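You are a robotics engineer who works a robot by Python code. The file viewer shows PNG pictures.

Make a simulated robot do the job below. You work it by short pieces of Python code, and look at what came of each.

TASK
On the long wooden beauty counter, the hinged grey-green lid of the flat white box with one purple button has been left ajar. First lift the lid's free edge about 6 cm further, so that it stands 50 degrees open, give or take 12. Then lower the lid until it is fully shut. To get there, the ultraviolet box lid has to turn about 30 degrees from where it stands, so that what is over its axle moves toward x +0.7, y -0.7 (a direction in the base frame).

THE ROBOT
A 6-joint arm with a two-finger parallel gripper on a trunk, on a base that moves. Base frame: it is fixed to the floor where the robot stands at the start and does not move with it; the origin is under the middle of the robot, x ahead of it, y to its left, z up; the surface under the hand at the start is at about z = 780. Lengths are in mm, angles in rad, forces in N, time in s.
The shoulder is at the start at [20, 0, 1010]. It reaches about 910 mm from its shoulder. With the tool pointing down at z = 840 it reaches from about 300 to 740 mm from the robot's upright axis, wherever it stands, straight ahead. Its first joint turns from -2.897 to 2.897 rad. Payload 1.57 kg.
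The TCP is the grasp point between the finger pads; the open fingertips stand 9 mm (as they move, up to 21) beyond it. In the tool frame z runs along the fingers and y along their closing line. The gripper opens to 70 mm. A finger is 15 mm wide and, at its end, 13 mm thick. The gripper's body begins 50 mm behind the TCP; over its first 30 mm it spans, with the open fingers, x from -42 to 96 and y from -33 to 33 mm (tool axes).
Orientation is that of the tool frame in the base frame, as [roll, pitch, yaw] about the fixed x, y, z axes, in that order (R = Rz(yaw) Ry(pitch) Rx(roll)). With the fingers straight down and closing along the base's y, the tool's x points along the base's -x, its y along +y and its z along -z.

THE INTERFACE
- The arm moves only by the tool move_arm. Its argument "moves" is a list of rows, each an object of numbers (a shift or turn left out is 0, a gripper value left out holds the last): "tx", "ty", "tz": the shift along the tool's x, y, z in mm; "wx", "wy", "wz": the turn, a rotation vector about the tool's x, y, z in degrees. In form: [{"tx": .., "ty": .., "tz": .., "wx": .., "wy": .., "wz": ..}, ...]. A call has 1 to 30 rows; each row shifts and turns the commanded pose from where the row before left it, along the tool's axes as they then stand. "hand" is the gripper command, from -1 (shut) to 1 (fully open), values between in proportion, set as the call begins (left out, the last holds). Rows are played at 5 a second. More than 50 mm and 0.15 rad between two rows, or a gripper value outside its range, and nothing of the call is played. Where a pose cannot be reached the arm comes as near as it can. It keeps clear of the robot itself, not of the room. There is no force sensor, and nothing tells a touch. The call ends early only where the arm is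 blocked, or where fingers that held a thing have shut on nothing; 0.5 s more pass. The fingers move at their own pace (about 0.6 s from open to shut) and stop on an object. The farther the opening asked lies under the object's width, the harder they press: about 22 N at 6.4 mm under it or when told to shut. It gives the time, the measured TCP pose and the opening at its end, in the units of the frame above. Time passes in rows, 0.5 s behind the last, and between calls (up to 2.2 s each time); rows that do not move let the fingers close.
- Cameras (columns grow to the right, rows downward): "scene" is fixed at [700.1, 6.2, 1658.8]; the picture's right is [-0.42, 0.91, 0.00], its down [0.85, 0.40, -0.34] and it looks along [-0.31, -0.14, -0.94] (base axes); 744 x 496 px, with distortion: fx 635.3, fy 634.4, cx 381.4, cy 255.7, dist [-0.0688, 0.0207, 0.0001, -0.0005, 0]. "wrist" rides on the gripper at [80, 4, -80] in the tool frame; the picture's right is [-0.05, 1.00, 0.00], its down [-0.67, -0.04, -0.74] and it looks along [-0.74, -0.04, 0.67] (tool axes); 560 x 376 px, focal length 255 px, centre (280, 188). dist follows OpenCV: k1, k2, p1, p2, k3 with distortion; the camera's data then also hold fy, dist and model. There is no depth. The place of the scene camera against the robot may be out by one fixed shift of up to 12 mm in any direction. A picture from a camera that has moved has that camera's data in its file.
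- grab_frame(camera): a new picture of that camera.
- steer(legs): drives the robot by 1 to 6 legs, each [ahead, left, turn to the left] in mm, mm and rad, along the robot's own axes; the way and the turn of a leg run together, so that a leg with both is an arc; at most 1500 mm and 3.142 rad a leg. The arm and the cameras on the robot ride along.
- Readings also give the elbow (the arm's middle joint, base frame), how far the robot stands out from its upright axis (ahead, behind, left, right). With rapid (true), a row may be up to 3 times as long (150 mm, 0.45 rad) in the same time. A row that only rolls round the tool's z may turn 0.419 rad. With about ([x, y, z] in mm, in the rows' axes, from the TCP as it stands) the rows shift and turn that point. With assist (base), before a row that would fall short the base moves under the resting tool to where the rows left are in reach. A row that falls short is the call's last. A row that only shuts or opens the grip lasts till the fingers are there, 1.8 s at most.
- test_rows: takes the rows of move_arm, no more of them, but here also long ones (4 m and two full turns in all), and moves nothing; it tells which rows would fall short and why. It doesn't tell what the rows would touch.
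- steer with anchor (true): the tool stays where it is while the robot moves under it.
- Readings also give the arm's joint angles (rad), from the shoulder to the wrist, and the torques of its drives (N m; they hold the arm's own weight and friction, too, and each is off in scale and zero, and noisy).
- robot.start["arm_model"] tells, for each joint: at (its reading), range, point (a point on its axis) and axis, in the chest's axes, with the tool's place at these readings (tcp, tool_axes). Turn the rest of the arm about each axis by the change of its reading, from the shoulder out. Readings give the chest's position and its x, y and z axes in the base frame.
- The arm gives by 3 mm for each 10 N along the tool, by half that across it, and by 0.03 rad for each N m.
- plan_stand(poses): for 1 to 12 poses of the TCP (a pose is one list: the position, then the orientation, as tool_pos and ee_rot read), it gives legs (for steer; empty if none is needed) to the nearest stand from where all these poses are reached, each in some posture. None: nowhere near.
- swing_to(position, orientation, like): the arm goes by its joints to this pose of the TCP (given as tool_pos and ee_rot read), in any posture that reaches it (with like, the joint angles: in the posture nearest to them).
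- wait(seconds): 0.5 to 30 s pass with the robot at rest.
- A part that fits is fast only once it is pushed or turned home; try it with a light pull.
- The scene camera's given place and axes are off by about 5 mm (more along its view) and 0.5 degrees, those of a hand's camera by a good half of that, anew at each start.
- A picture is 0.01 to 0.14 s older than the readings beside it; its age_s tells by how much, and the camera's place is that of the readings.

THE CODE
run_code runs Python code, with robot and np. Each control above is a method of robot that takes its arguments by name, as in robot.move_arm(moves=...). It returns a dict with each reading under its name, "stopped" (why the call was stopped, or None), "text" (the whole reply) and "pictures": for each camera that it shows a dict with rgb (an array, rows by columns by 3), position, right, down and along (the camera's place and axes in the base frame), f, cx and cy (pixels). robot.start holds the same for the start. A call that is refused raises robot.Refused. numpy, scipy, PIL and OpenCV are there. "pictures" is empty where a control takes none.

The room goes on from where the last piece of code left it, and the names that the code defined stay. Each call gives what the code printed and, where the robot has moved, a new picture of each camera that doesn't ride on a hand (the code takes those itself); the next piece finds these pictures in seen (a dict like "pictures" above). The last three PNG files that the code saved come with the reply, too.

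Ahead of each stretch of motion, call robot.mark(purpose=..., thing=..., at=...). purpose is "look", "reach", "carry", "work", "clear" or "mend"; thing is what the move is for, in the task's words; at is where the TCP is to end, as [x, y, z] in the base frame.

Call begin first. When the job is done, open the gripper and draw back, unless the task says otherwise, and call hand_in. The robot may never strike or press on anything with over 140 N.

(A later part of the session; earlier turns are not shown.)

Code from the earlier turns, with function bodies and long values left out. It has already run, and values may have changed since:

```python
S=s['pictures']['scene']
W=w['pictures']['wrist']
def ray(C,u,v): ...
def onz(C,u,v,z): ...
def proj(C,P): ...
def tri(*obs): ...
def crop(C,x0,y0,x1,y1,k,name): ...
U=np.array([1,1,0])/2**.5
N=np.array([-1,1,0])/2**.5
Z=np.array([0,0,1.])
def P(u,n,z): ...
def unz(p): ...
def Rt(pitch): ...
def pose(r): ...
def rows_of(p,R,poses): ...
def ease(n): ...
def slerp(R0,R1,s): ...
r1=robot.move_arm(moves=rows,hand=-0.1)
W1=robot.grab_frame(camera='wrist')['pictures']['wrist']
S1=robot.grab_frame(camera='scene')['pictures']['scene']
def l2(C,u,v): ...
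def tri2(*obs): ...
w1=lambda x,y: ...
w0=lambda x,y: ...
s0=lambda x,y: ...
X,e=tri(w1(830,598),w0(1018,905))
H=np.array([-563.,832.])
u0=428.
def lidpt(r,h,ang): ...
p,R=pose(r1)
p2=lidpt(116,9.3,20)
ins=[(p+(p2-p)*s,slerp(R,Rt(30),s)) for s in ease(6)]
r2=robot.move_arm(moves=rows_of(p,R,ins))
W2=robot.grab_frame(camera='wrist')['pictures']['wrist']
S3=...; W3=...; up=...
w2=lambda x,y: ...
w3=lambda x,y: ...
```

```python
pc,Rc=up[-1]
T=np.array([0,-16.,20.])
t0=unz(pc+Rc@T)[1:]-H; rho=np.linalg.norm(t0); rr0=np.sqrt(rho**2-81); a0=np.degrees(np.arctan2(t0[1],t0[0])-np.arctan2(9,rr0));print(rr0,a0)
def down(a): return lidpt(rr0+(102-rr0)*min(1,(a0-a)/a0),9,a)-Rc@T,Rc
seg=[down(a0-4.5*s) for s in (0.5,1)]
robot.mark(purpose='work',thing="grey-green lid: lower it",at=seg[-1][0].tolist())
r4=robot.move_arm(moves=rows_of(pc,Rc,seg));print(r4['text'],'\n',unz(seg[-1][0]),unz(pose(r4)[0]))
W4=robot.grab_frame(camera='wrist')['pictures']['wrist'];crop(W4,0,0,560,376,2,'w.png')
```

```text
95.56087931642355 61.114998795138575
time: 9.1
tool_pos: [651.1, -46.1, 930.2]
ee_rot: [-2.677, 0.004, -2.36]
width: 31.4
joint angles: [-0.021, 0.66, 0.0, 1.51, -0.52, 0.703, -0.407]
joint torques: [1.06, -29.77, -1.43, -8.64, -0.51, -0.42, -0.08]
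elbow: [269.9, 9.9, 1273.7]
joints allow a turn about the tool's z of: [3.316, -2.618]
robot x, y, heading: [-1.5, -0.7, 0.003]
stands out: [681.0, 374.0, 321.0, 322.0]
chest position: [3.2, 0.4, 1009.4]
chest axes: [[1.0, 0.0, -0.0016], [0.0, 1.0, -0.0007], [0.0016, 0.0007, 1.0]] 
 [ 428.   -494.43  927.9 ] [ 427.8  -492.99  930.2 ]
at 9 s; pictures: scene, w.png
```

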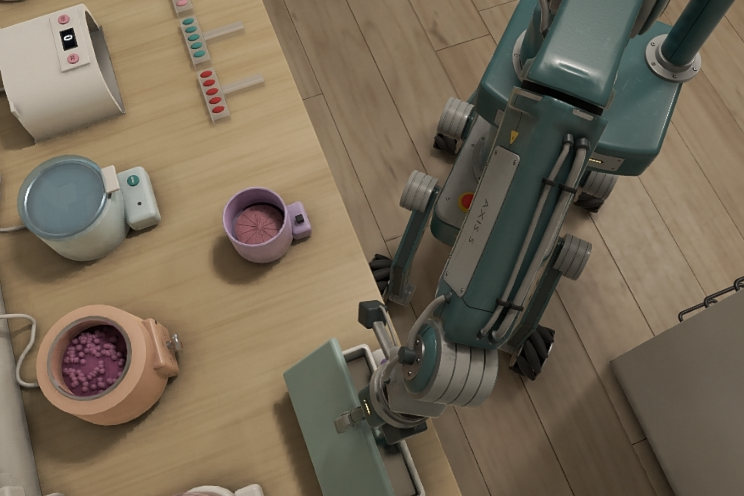

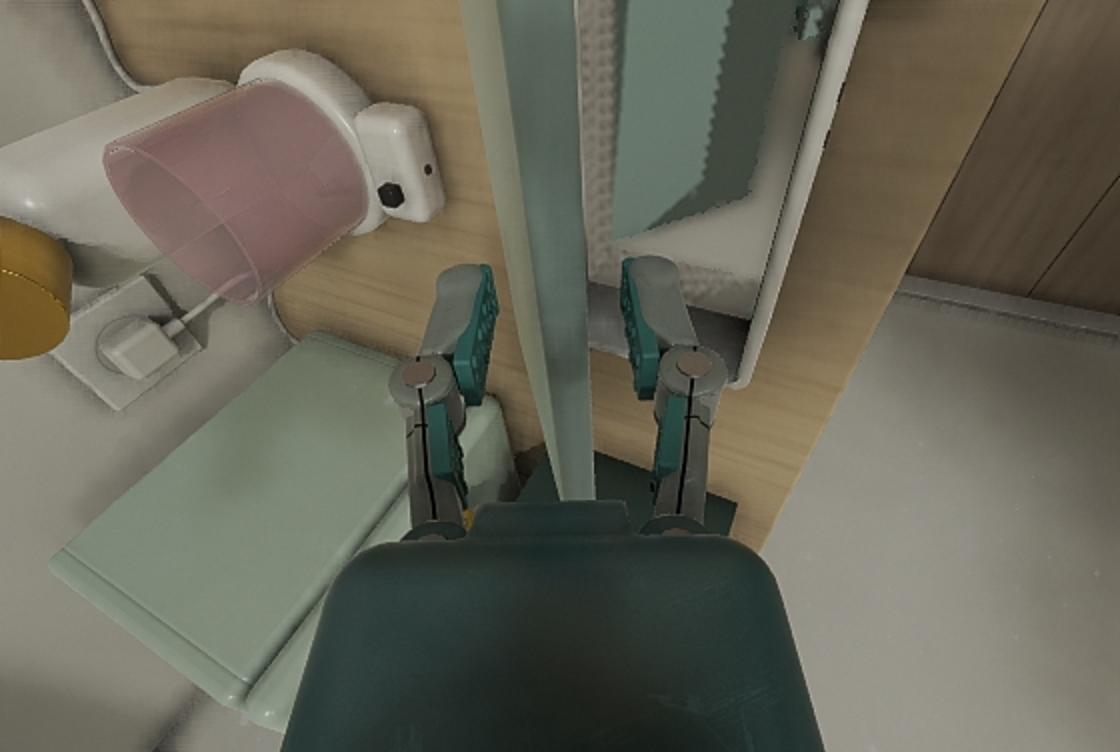

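```python
pc=seg[-1][0]+Z*1.7; a1=a0-4.5
seg2=[down(a1+(-1.4-a1)*s) for s in ease(16)]
robot.mark(purpose='work',thing="grey-green lid: lower it until fully shut",at=seg2[-1][0].tolist())
r5=robot.move_arm(moves=rows_of(pc,Rc,seg2));print(r5['text'],'\n',unz(seg2[-1][0]),unz(pose(r5)[0]))
p,R=pose(r5);print('tip',unz(p+R@T))
W5=robot.grab_frame(camera='wrist')['pictures']['wrist'];crop(W5,0,0,560,376,3,'w.png')
S5=robot.grab_frame(camera='scene')['pictures']['scene'];crop(S5,270,310,450,496,6,'c.png')
```

```text
time: 12.5
tool_pos: [612.5, -6.6, 852.2]
ee_rot: [-2.674, 0.003, -2.356]
width: 32.4
joint angles: [-0.098, 0.696, 0.0, 1.705, -0.73, 0.548, -0.089]
joint torques: [1.03, -24.57, -1.41, -6.79, -0.27, -0.49, 0.03]
elbow: [280.8, 26.1, 1264.3]
joints allow a turn about the tool's z of: [3.142, -2.793]
robot x, y, heading: [-1.5, -0.7, 0.003]
stands out: [641.0, 374.0, 321.0, 322.0]
chest position: [2.8, 0.7, 1009.4]
chest axes: [[1.0, 0.0, -0.0012], [0.0, 1.0, -0.0009], [0.0012, 0.0009, 1.0]] 
 [ 428.   -437.57  849.26] [ 428.44 -437.77  852.2 ]
tip [ 428.47 -461.07  841.56]
at 13 s; pictures: scene, w.png, c.png
```

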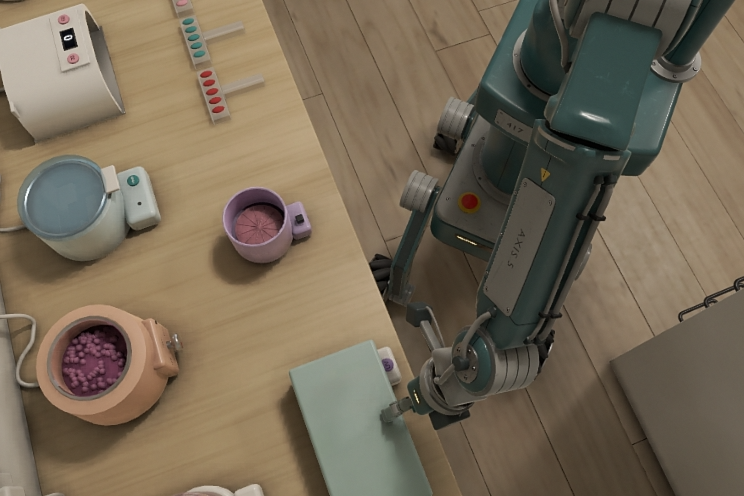

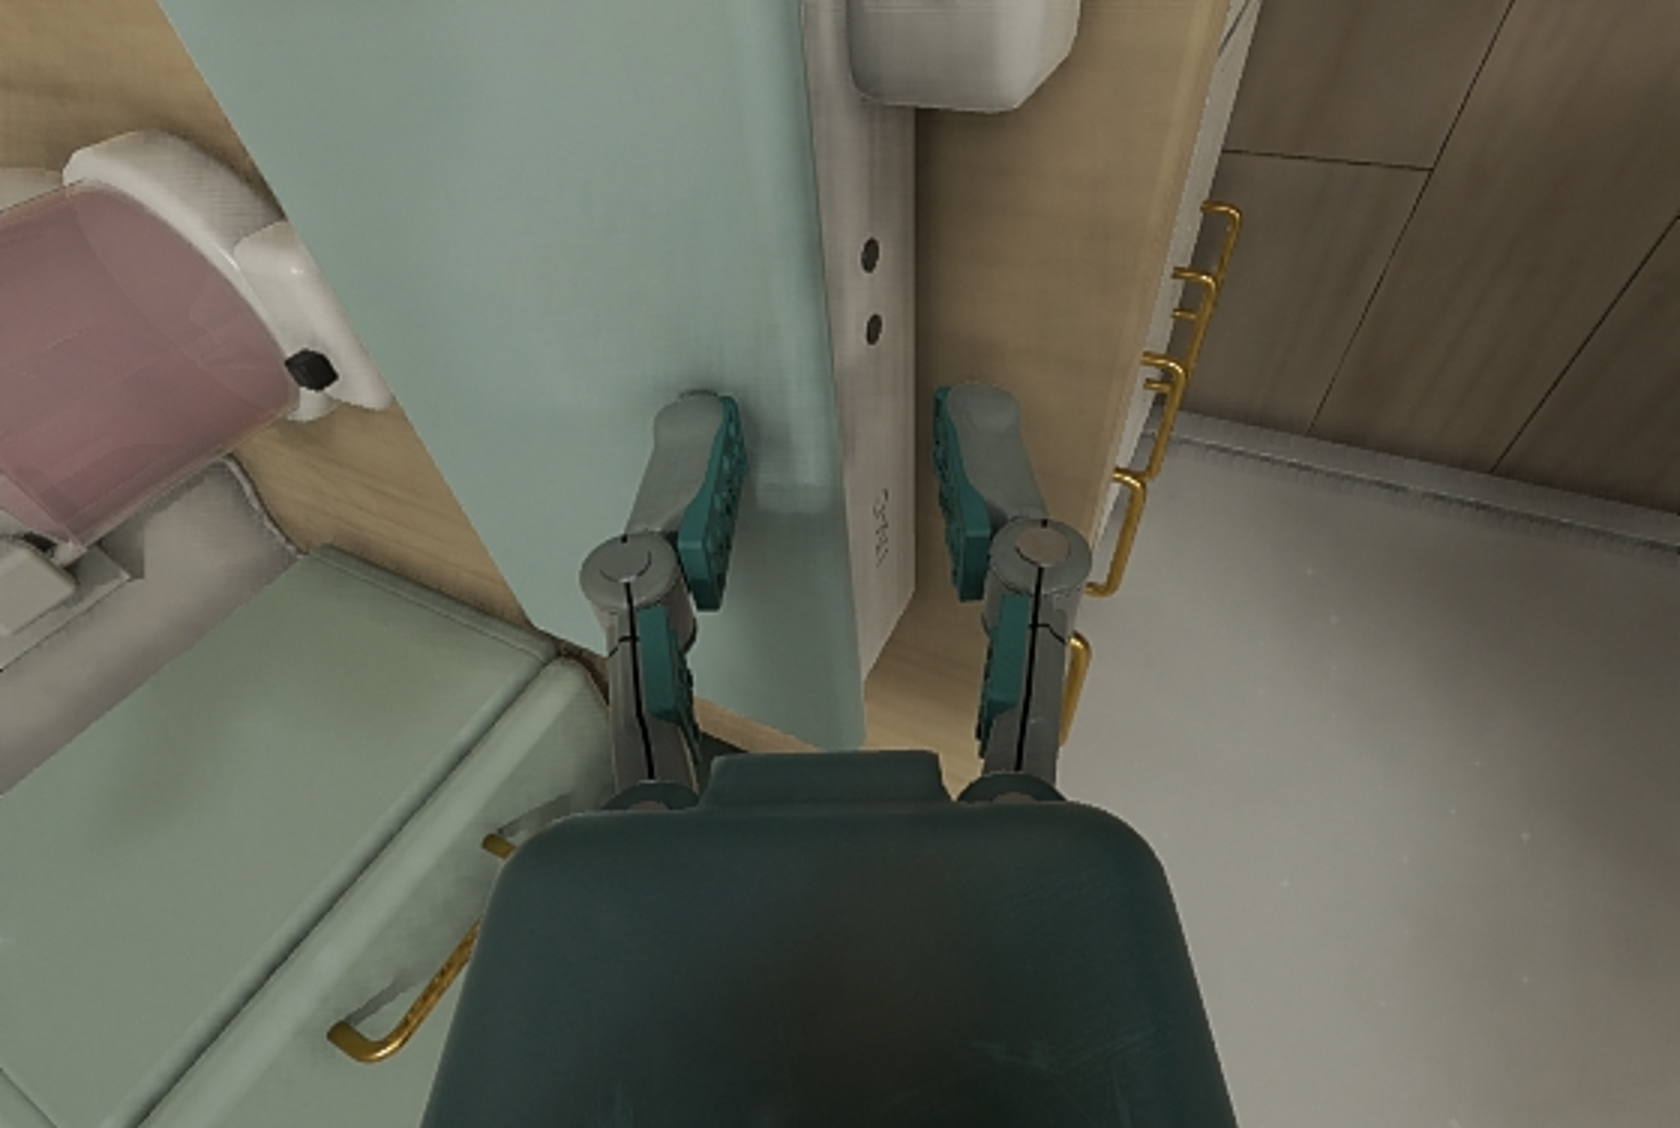

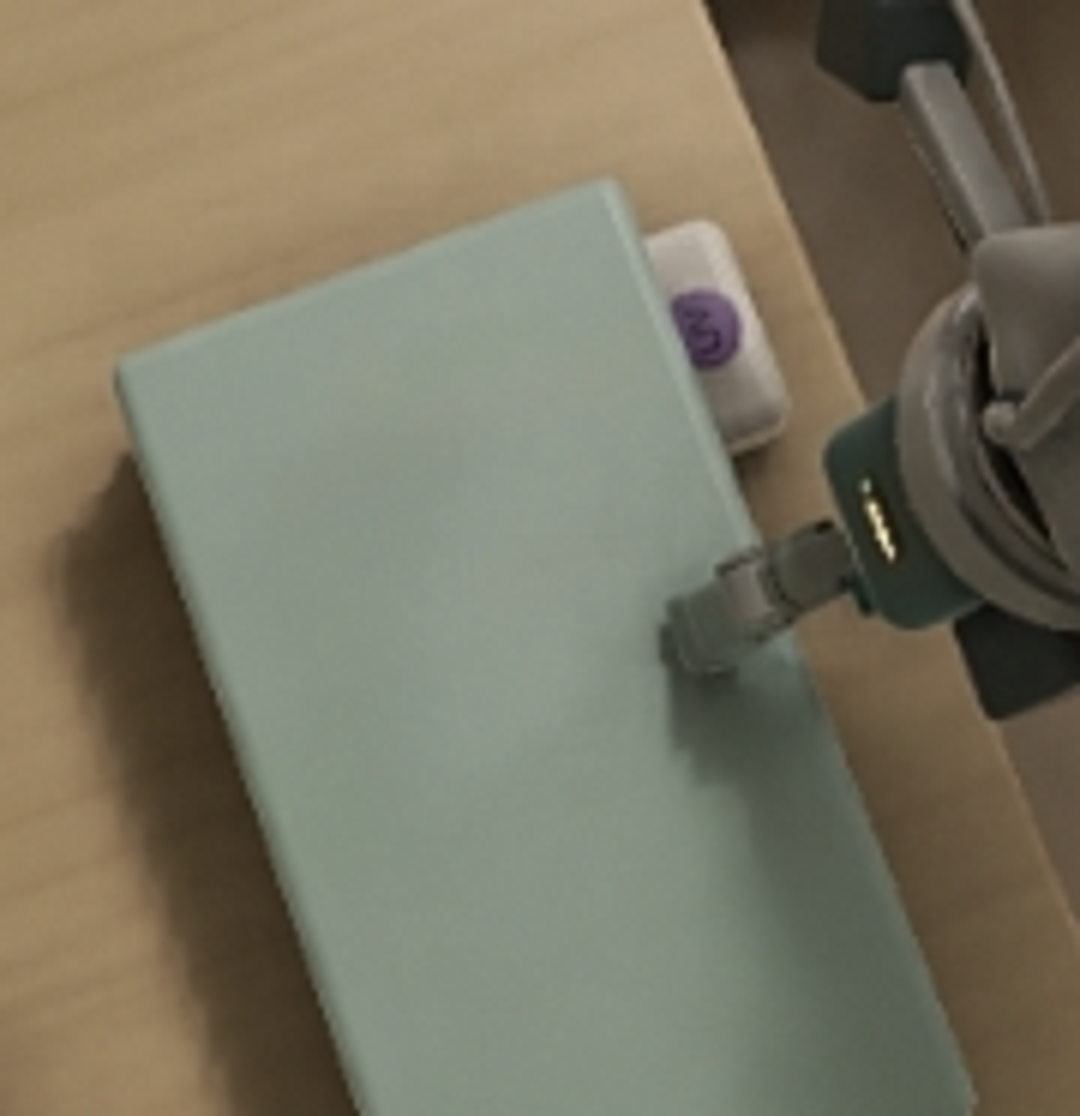

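```python
pc=seg2[-1][0]; pe=pc+N*80+Z*80; cm=pc+N*15+Z*45
out=[((1-s)**2*pc+2*s*(1-s)*cm+s*s*pe,Rc) for s in ease(6)]
robot.mark(purpose='clear',thing="grey-green lid",at=pe.tolist())
r6=robot.move_arm(moves=rows_of(pc,Rc,out),hand=1);print(r6['text'])
W6=robot.grab_frame(camera='wrist')['pictures']['wrist'];crop(W6,0,0,560,376,3,'w.png')
S6=robot.grab_frame(camera='scene')['pictures']['scene'];crop(S6,270,310,450,496,6,'c.png')
```

```text
time: 14.2
tool_pos: [555.4, 48.7, 930.4]
ee_rot: [-2.679, 0.002, -2.359]
width: 69.9
joint angles: [-0.223, 0.464, 0.0, 1.85, -0.649, 0.67, -0.075]
joint torques: [1.33, -25.25, -1.09, -8.09, -0.42, -0.18, -0.12]
elbow: [208.3, 44.7, 1318.4]
joints allow a turn about the tool's z of: [2.967, -2.793]
robot x, y, heading: [-1.5, -0.7, 0.003]
stands out: [593.0, 374.0, 321.0, 322.0]
chest position: [2.8, 0.8, 1009.4]
chest axes: [[1.0, -0.0001, -0.0013], [0.0001, 1.0, -0.0011], [0.0013, 0.0011, 1.0]]
at 14 s; pictures: scene, w.png, c.png
```

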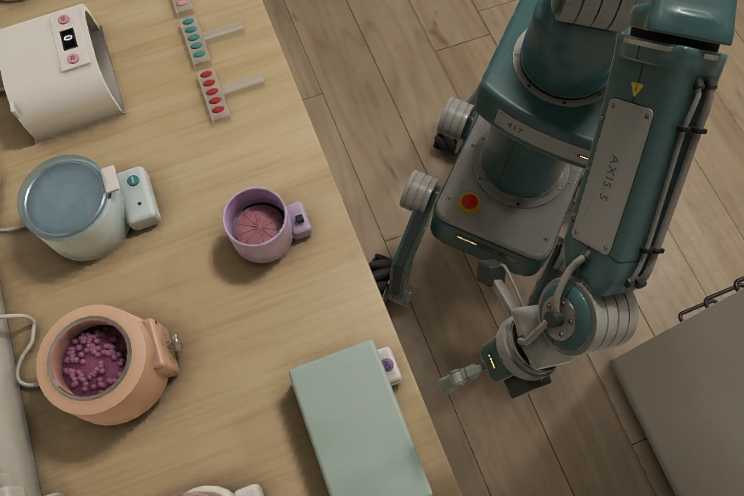

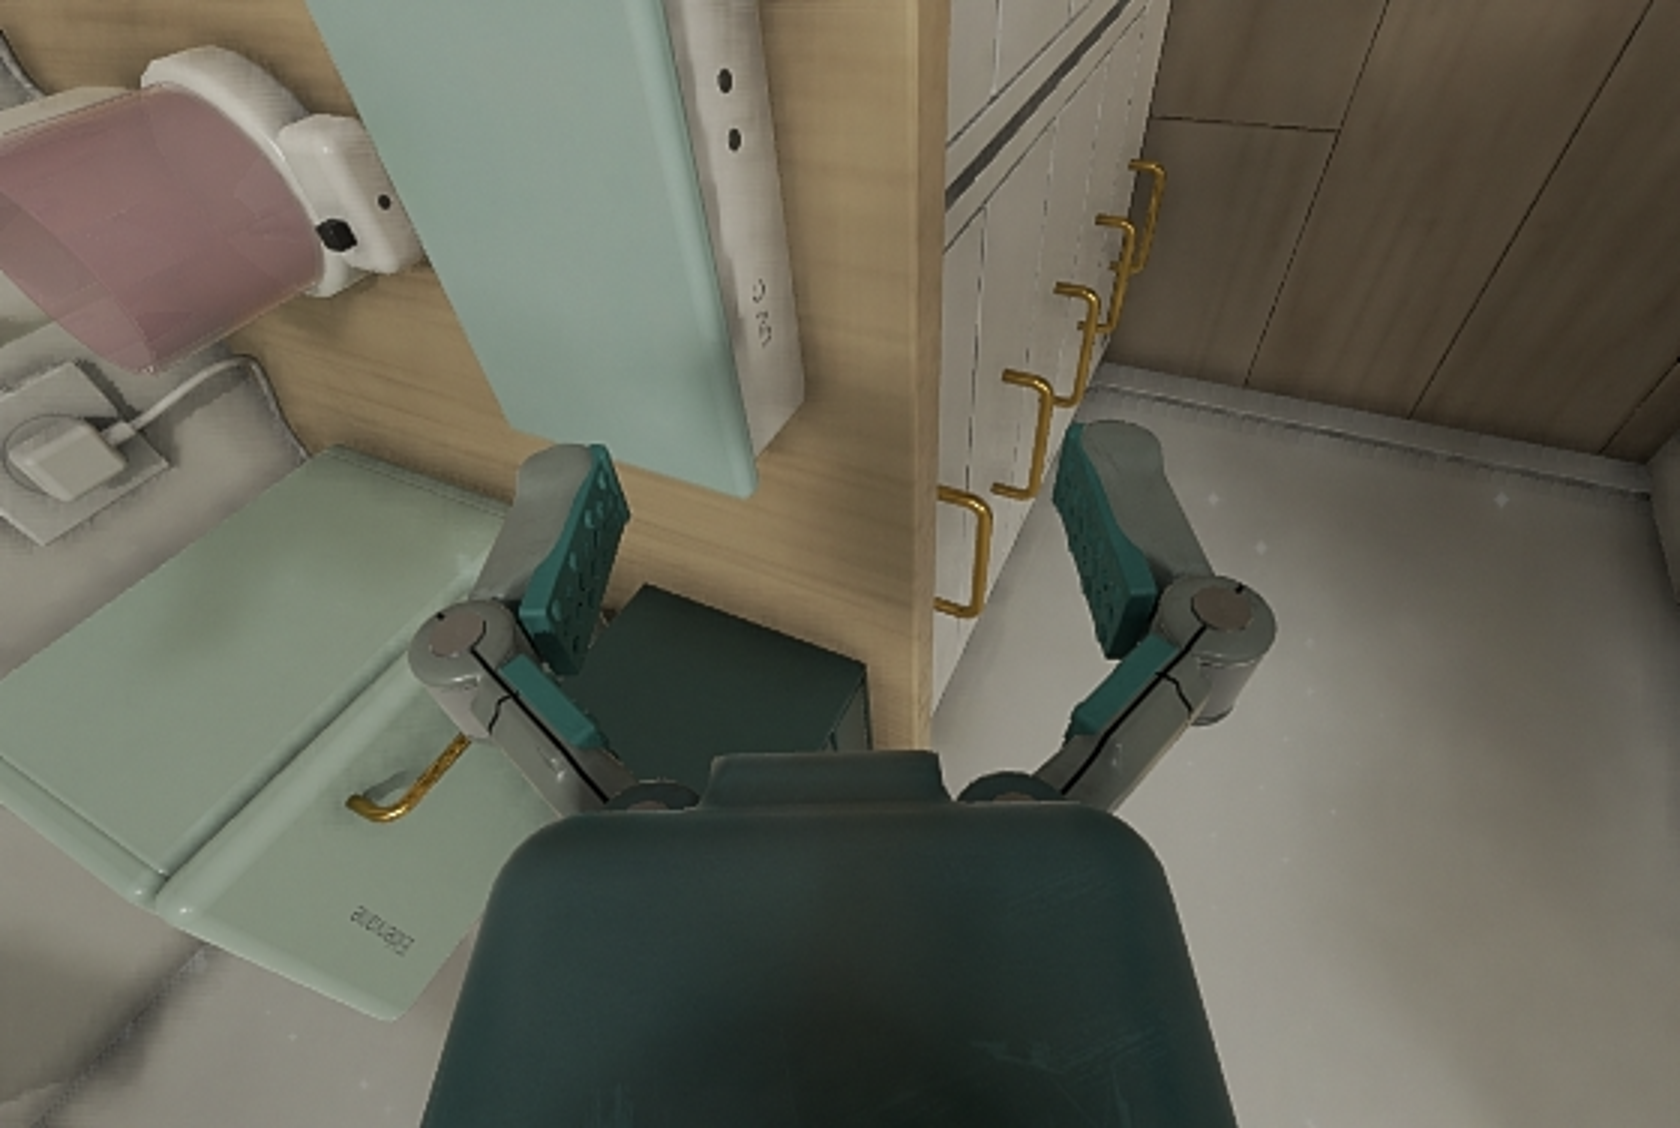

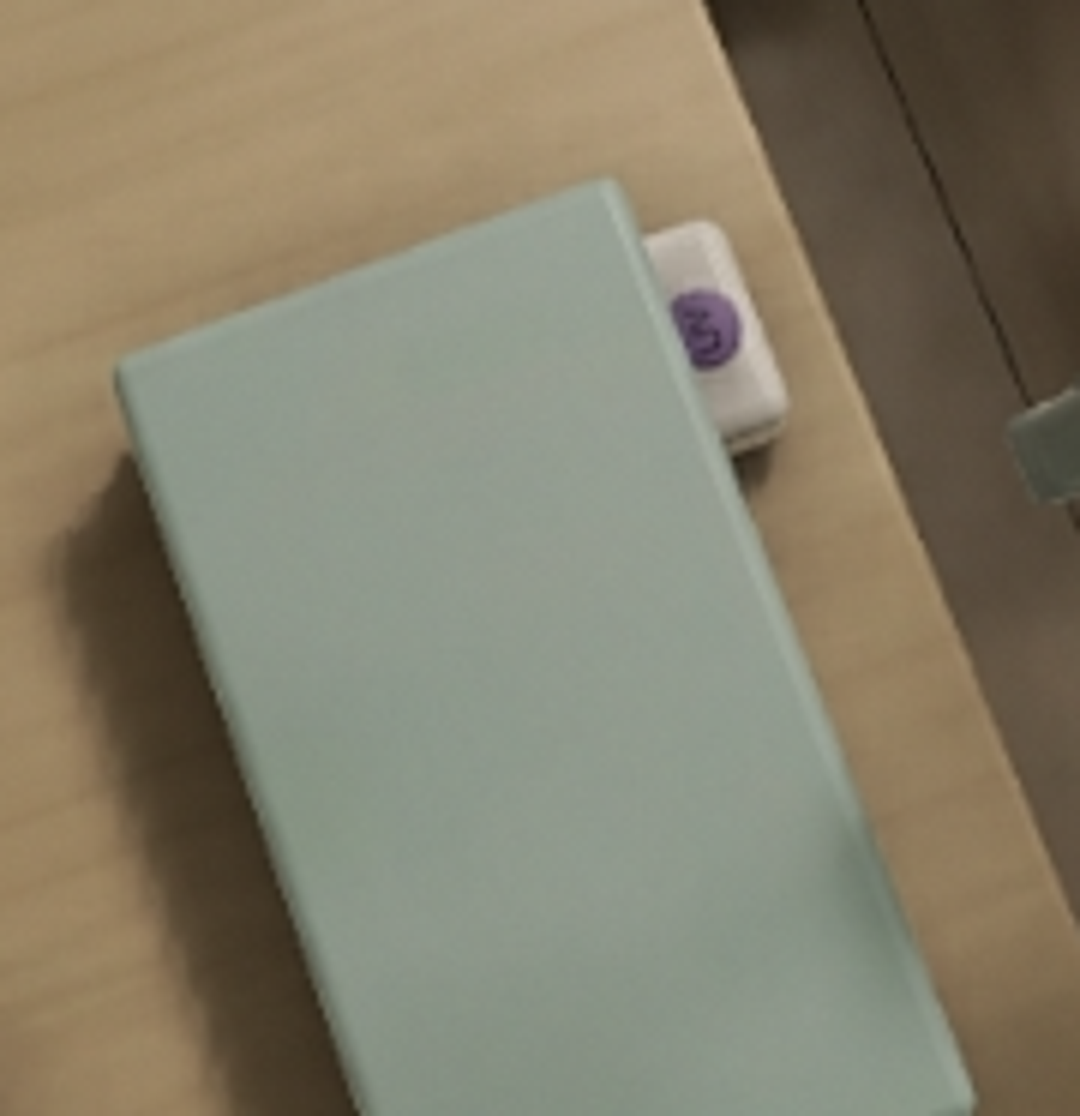

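```python
def slope(o1,o2):
    d=np.cross(np.cross(ray(*o1)[1],ray(*o2)[1]),U);d=unz(d);return np.degrees(np.arctan(d[2]/d[1]))
w5=lambda x,y:(W5,(x+.5)/3-.5,(y+.5)/3-.5);w6=lambda x,y:(W6,(x+.5)/3-.5,(y+.5)/3-.5)
print('side edge slope',slope(w6(518,430),w6(738,496)),slope(w5(535,627),w5(825,748)))
print('front lower edge',tri2(w5(802,10),w5(862,660),w6(666,10),w6(752,440)))
print('hinge top back',tri2(w5(165,10),w5(520,610),w6(311,10),w6(502,410),w1(718,10),w1(785,460)))
a,_=tri(w5(527,622),w6(511,426));b,_=tri(w5(850,752),w6(745,496));print(unz(a),unz(b))
crop(W6,190,0,290,180,6,'w.png')
```

```text
side edge slope -1.020246687787786 -0.7996326460552445
front lower edge (array([-447.44,  831.07]), array([ 1.16, -0.96,  0.83, -1.04]))
hinge top back (array([-545.41,  848.39]), array([-1.82, -1.72,  1.02,  0.47,  1.73,  0.34]))
[ 537.13 -564.48  836.39] [ 535.9  -450.32  834.83]
at 14 s; pictures: w.png
```

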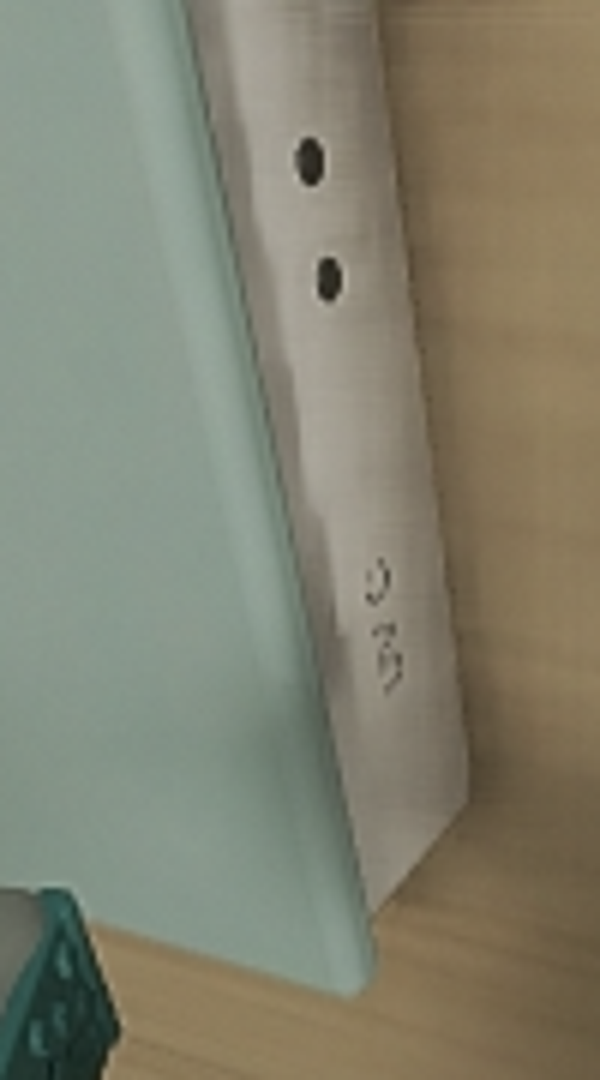

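Request:
hand_in()

```text
Handed in.
```

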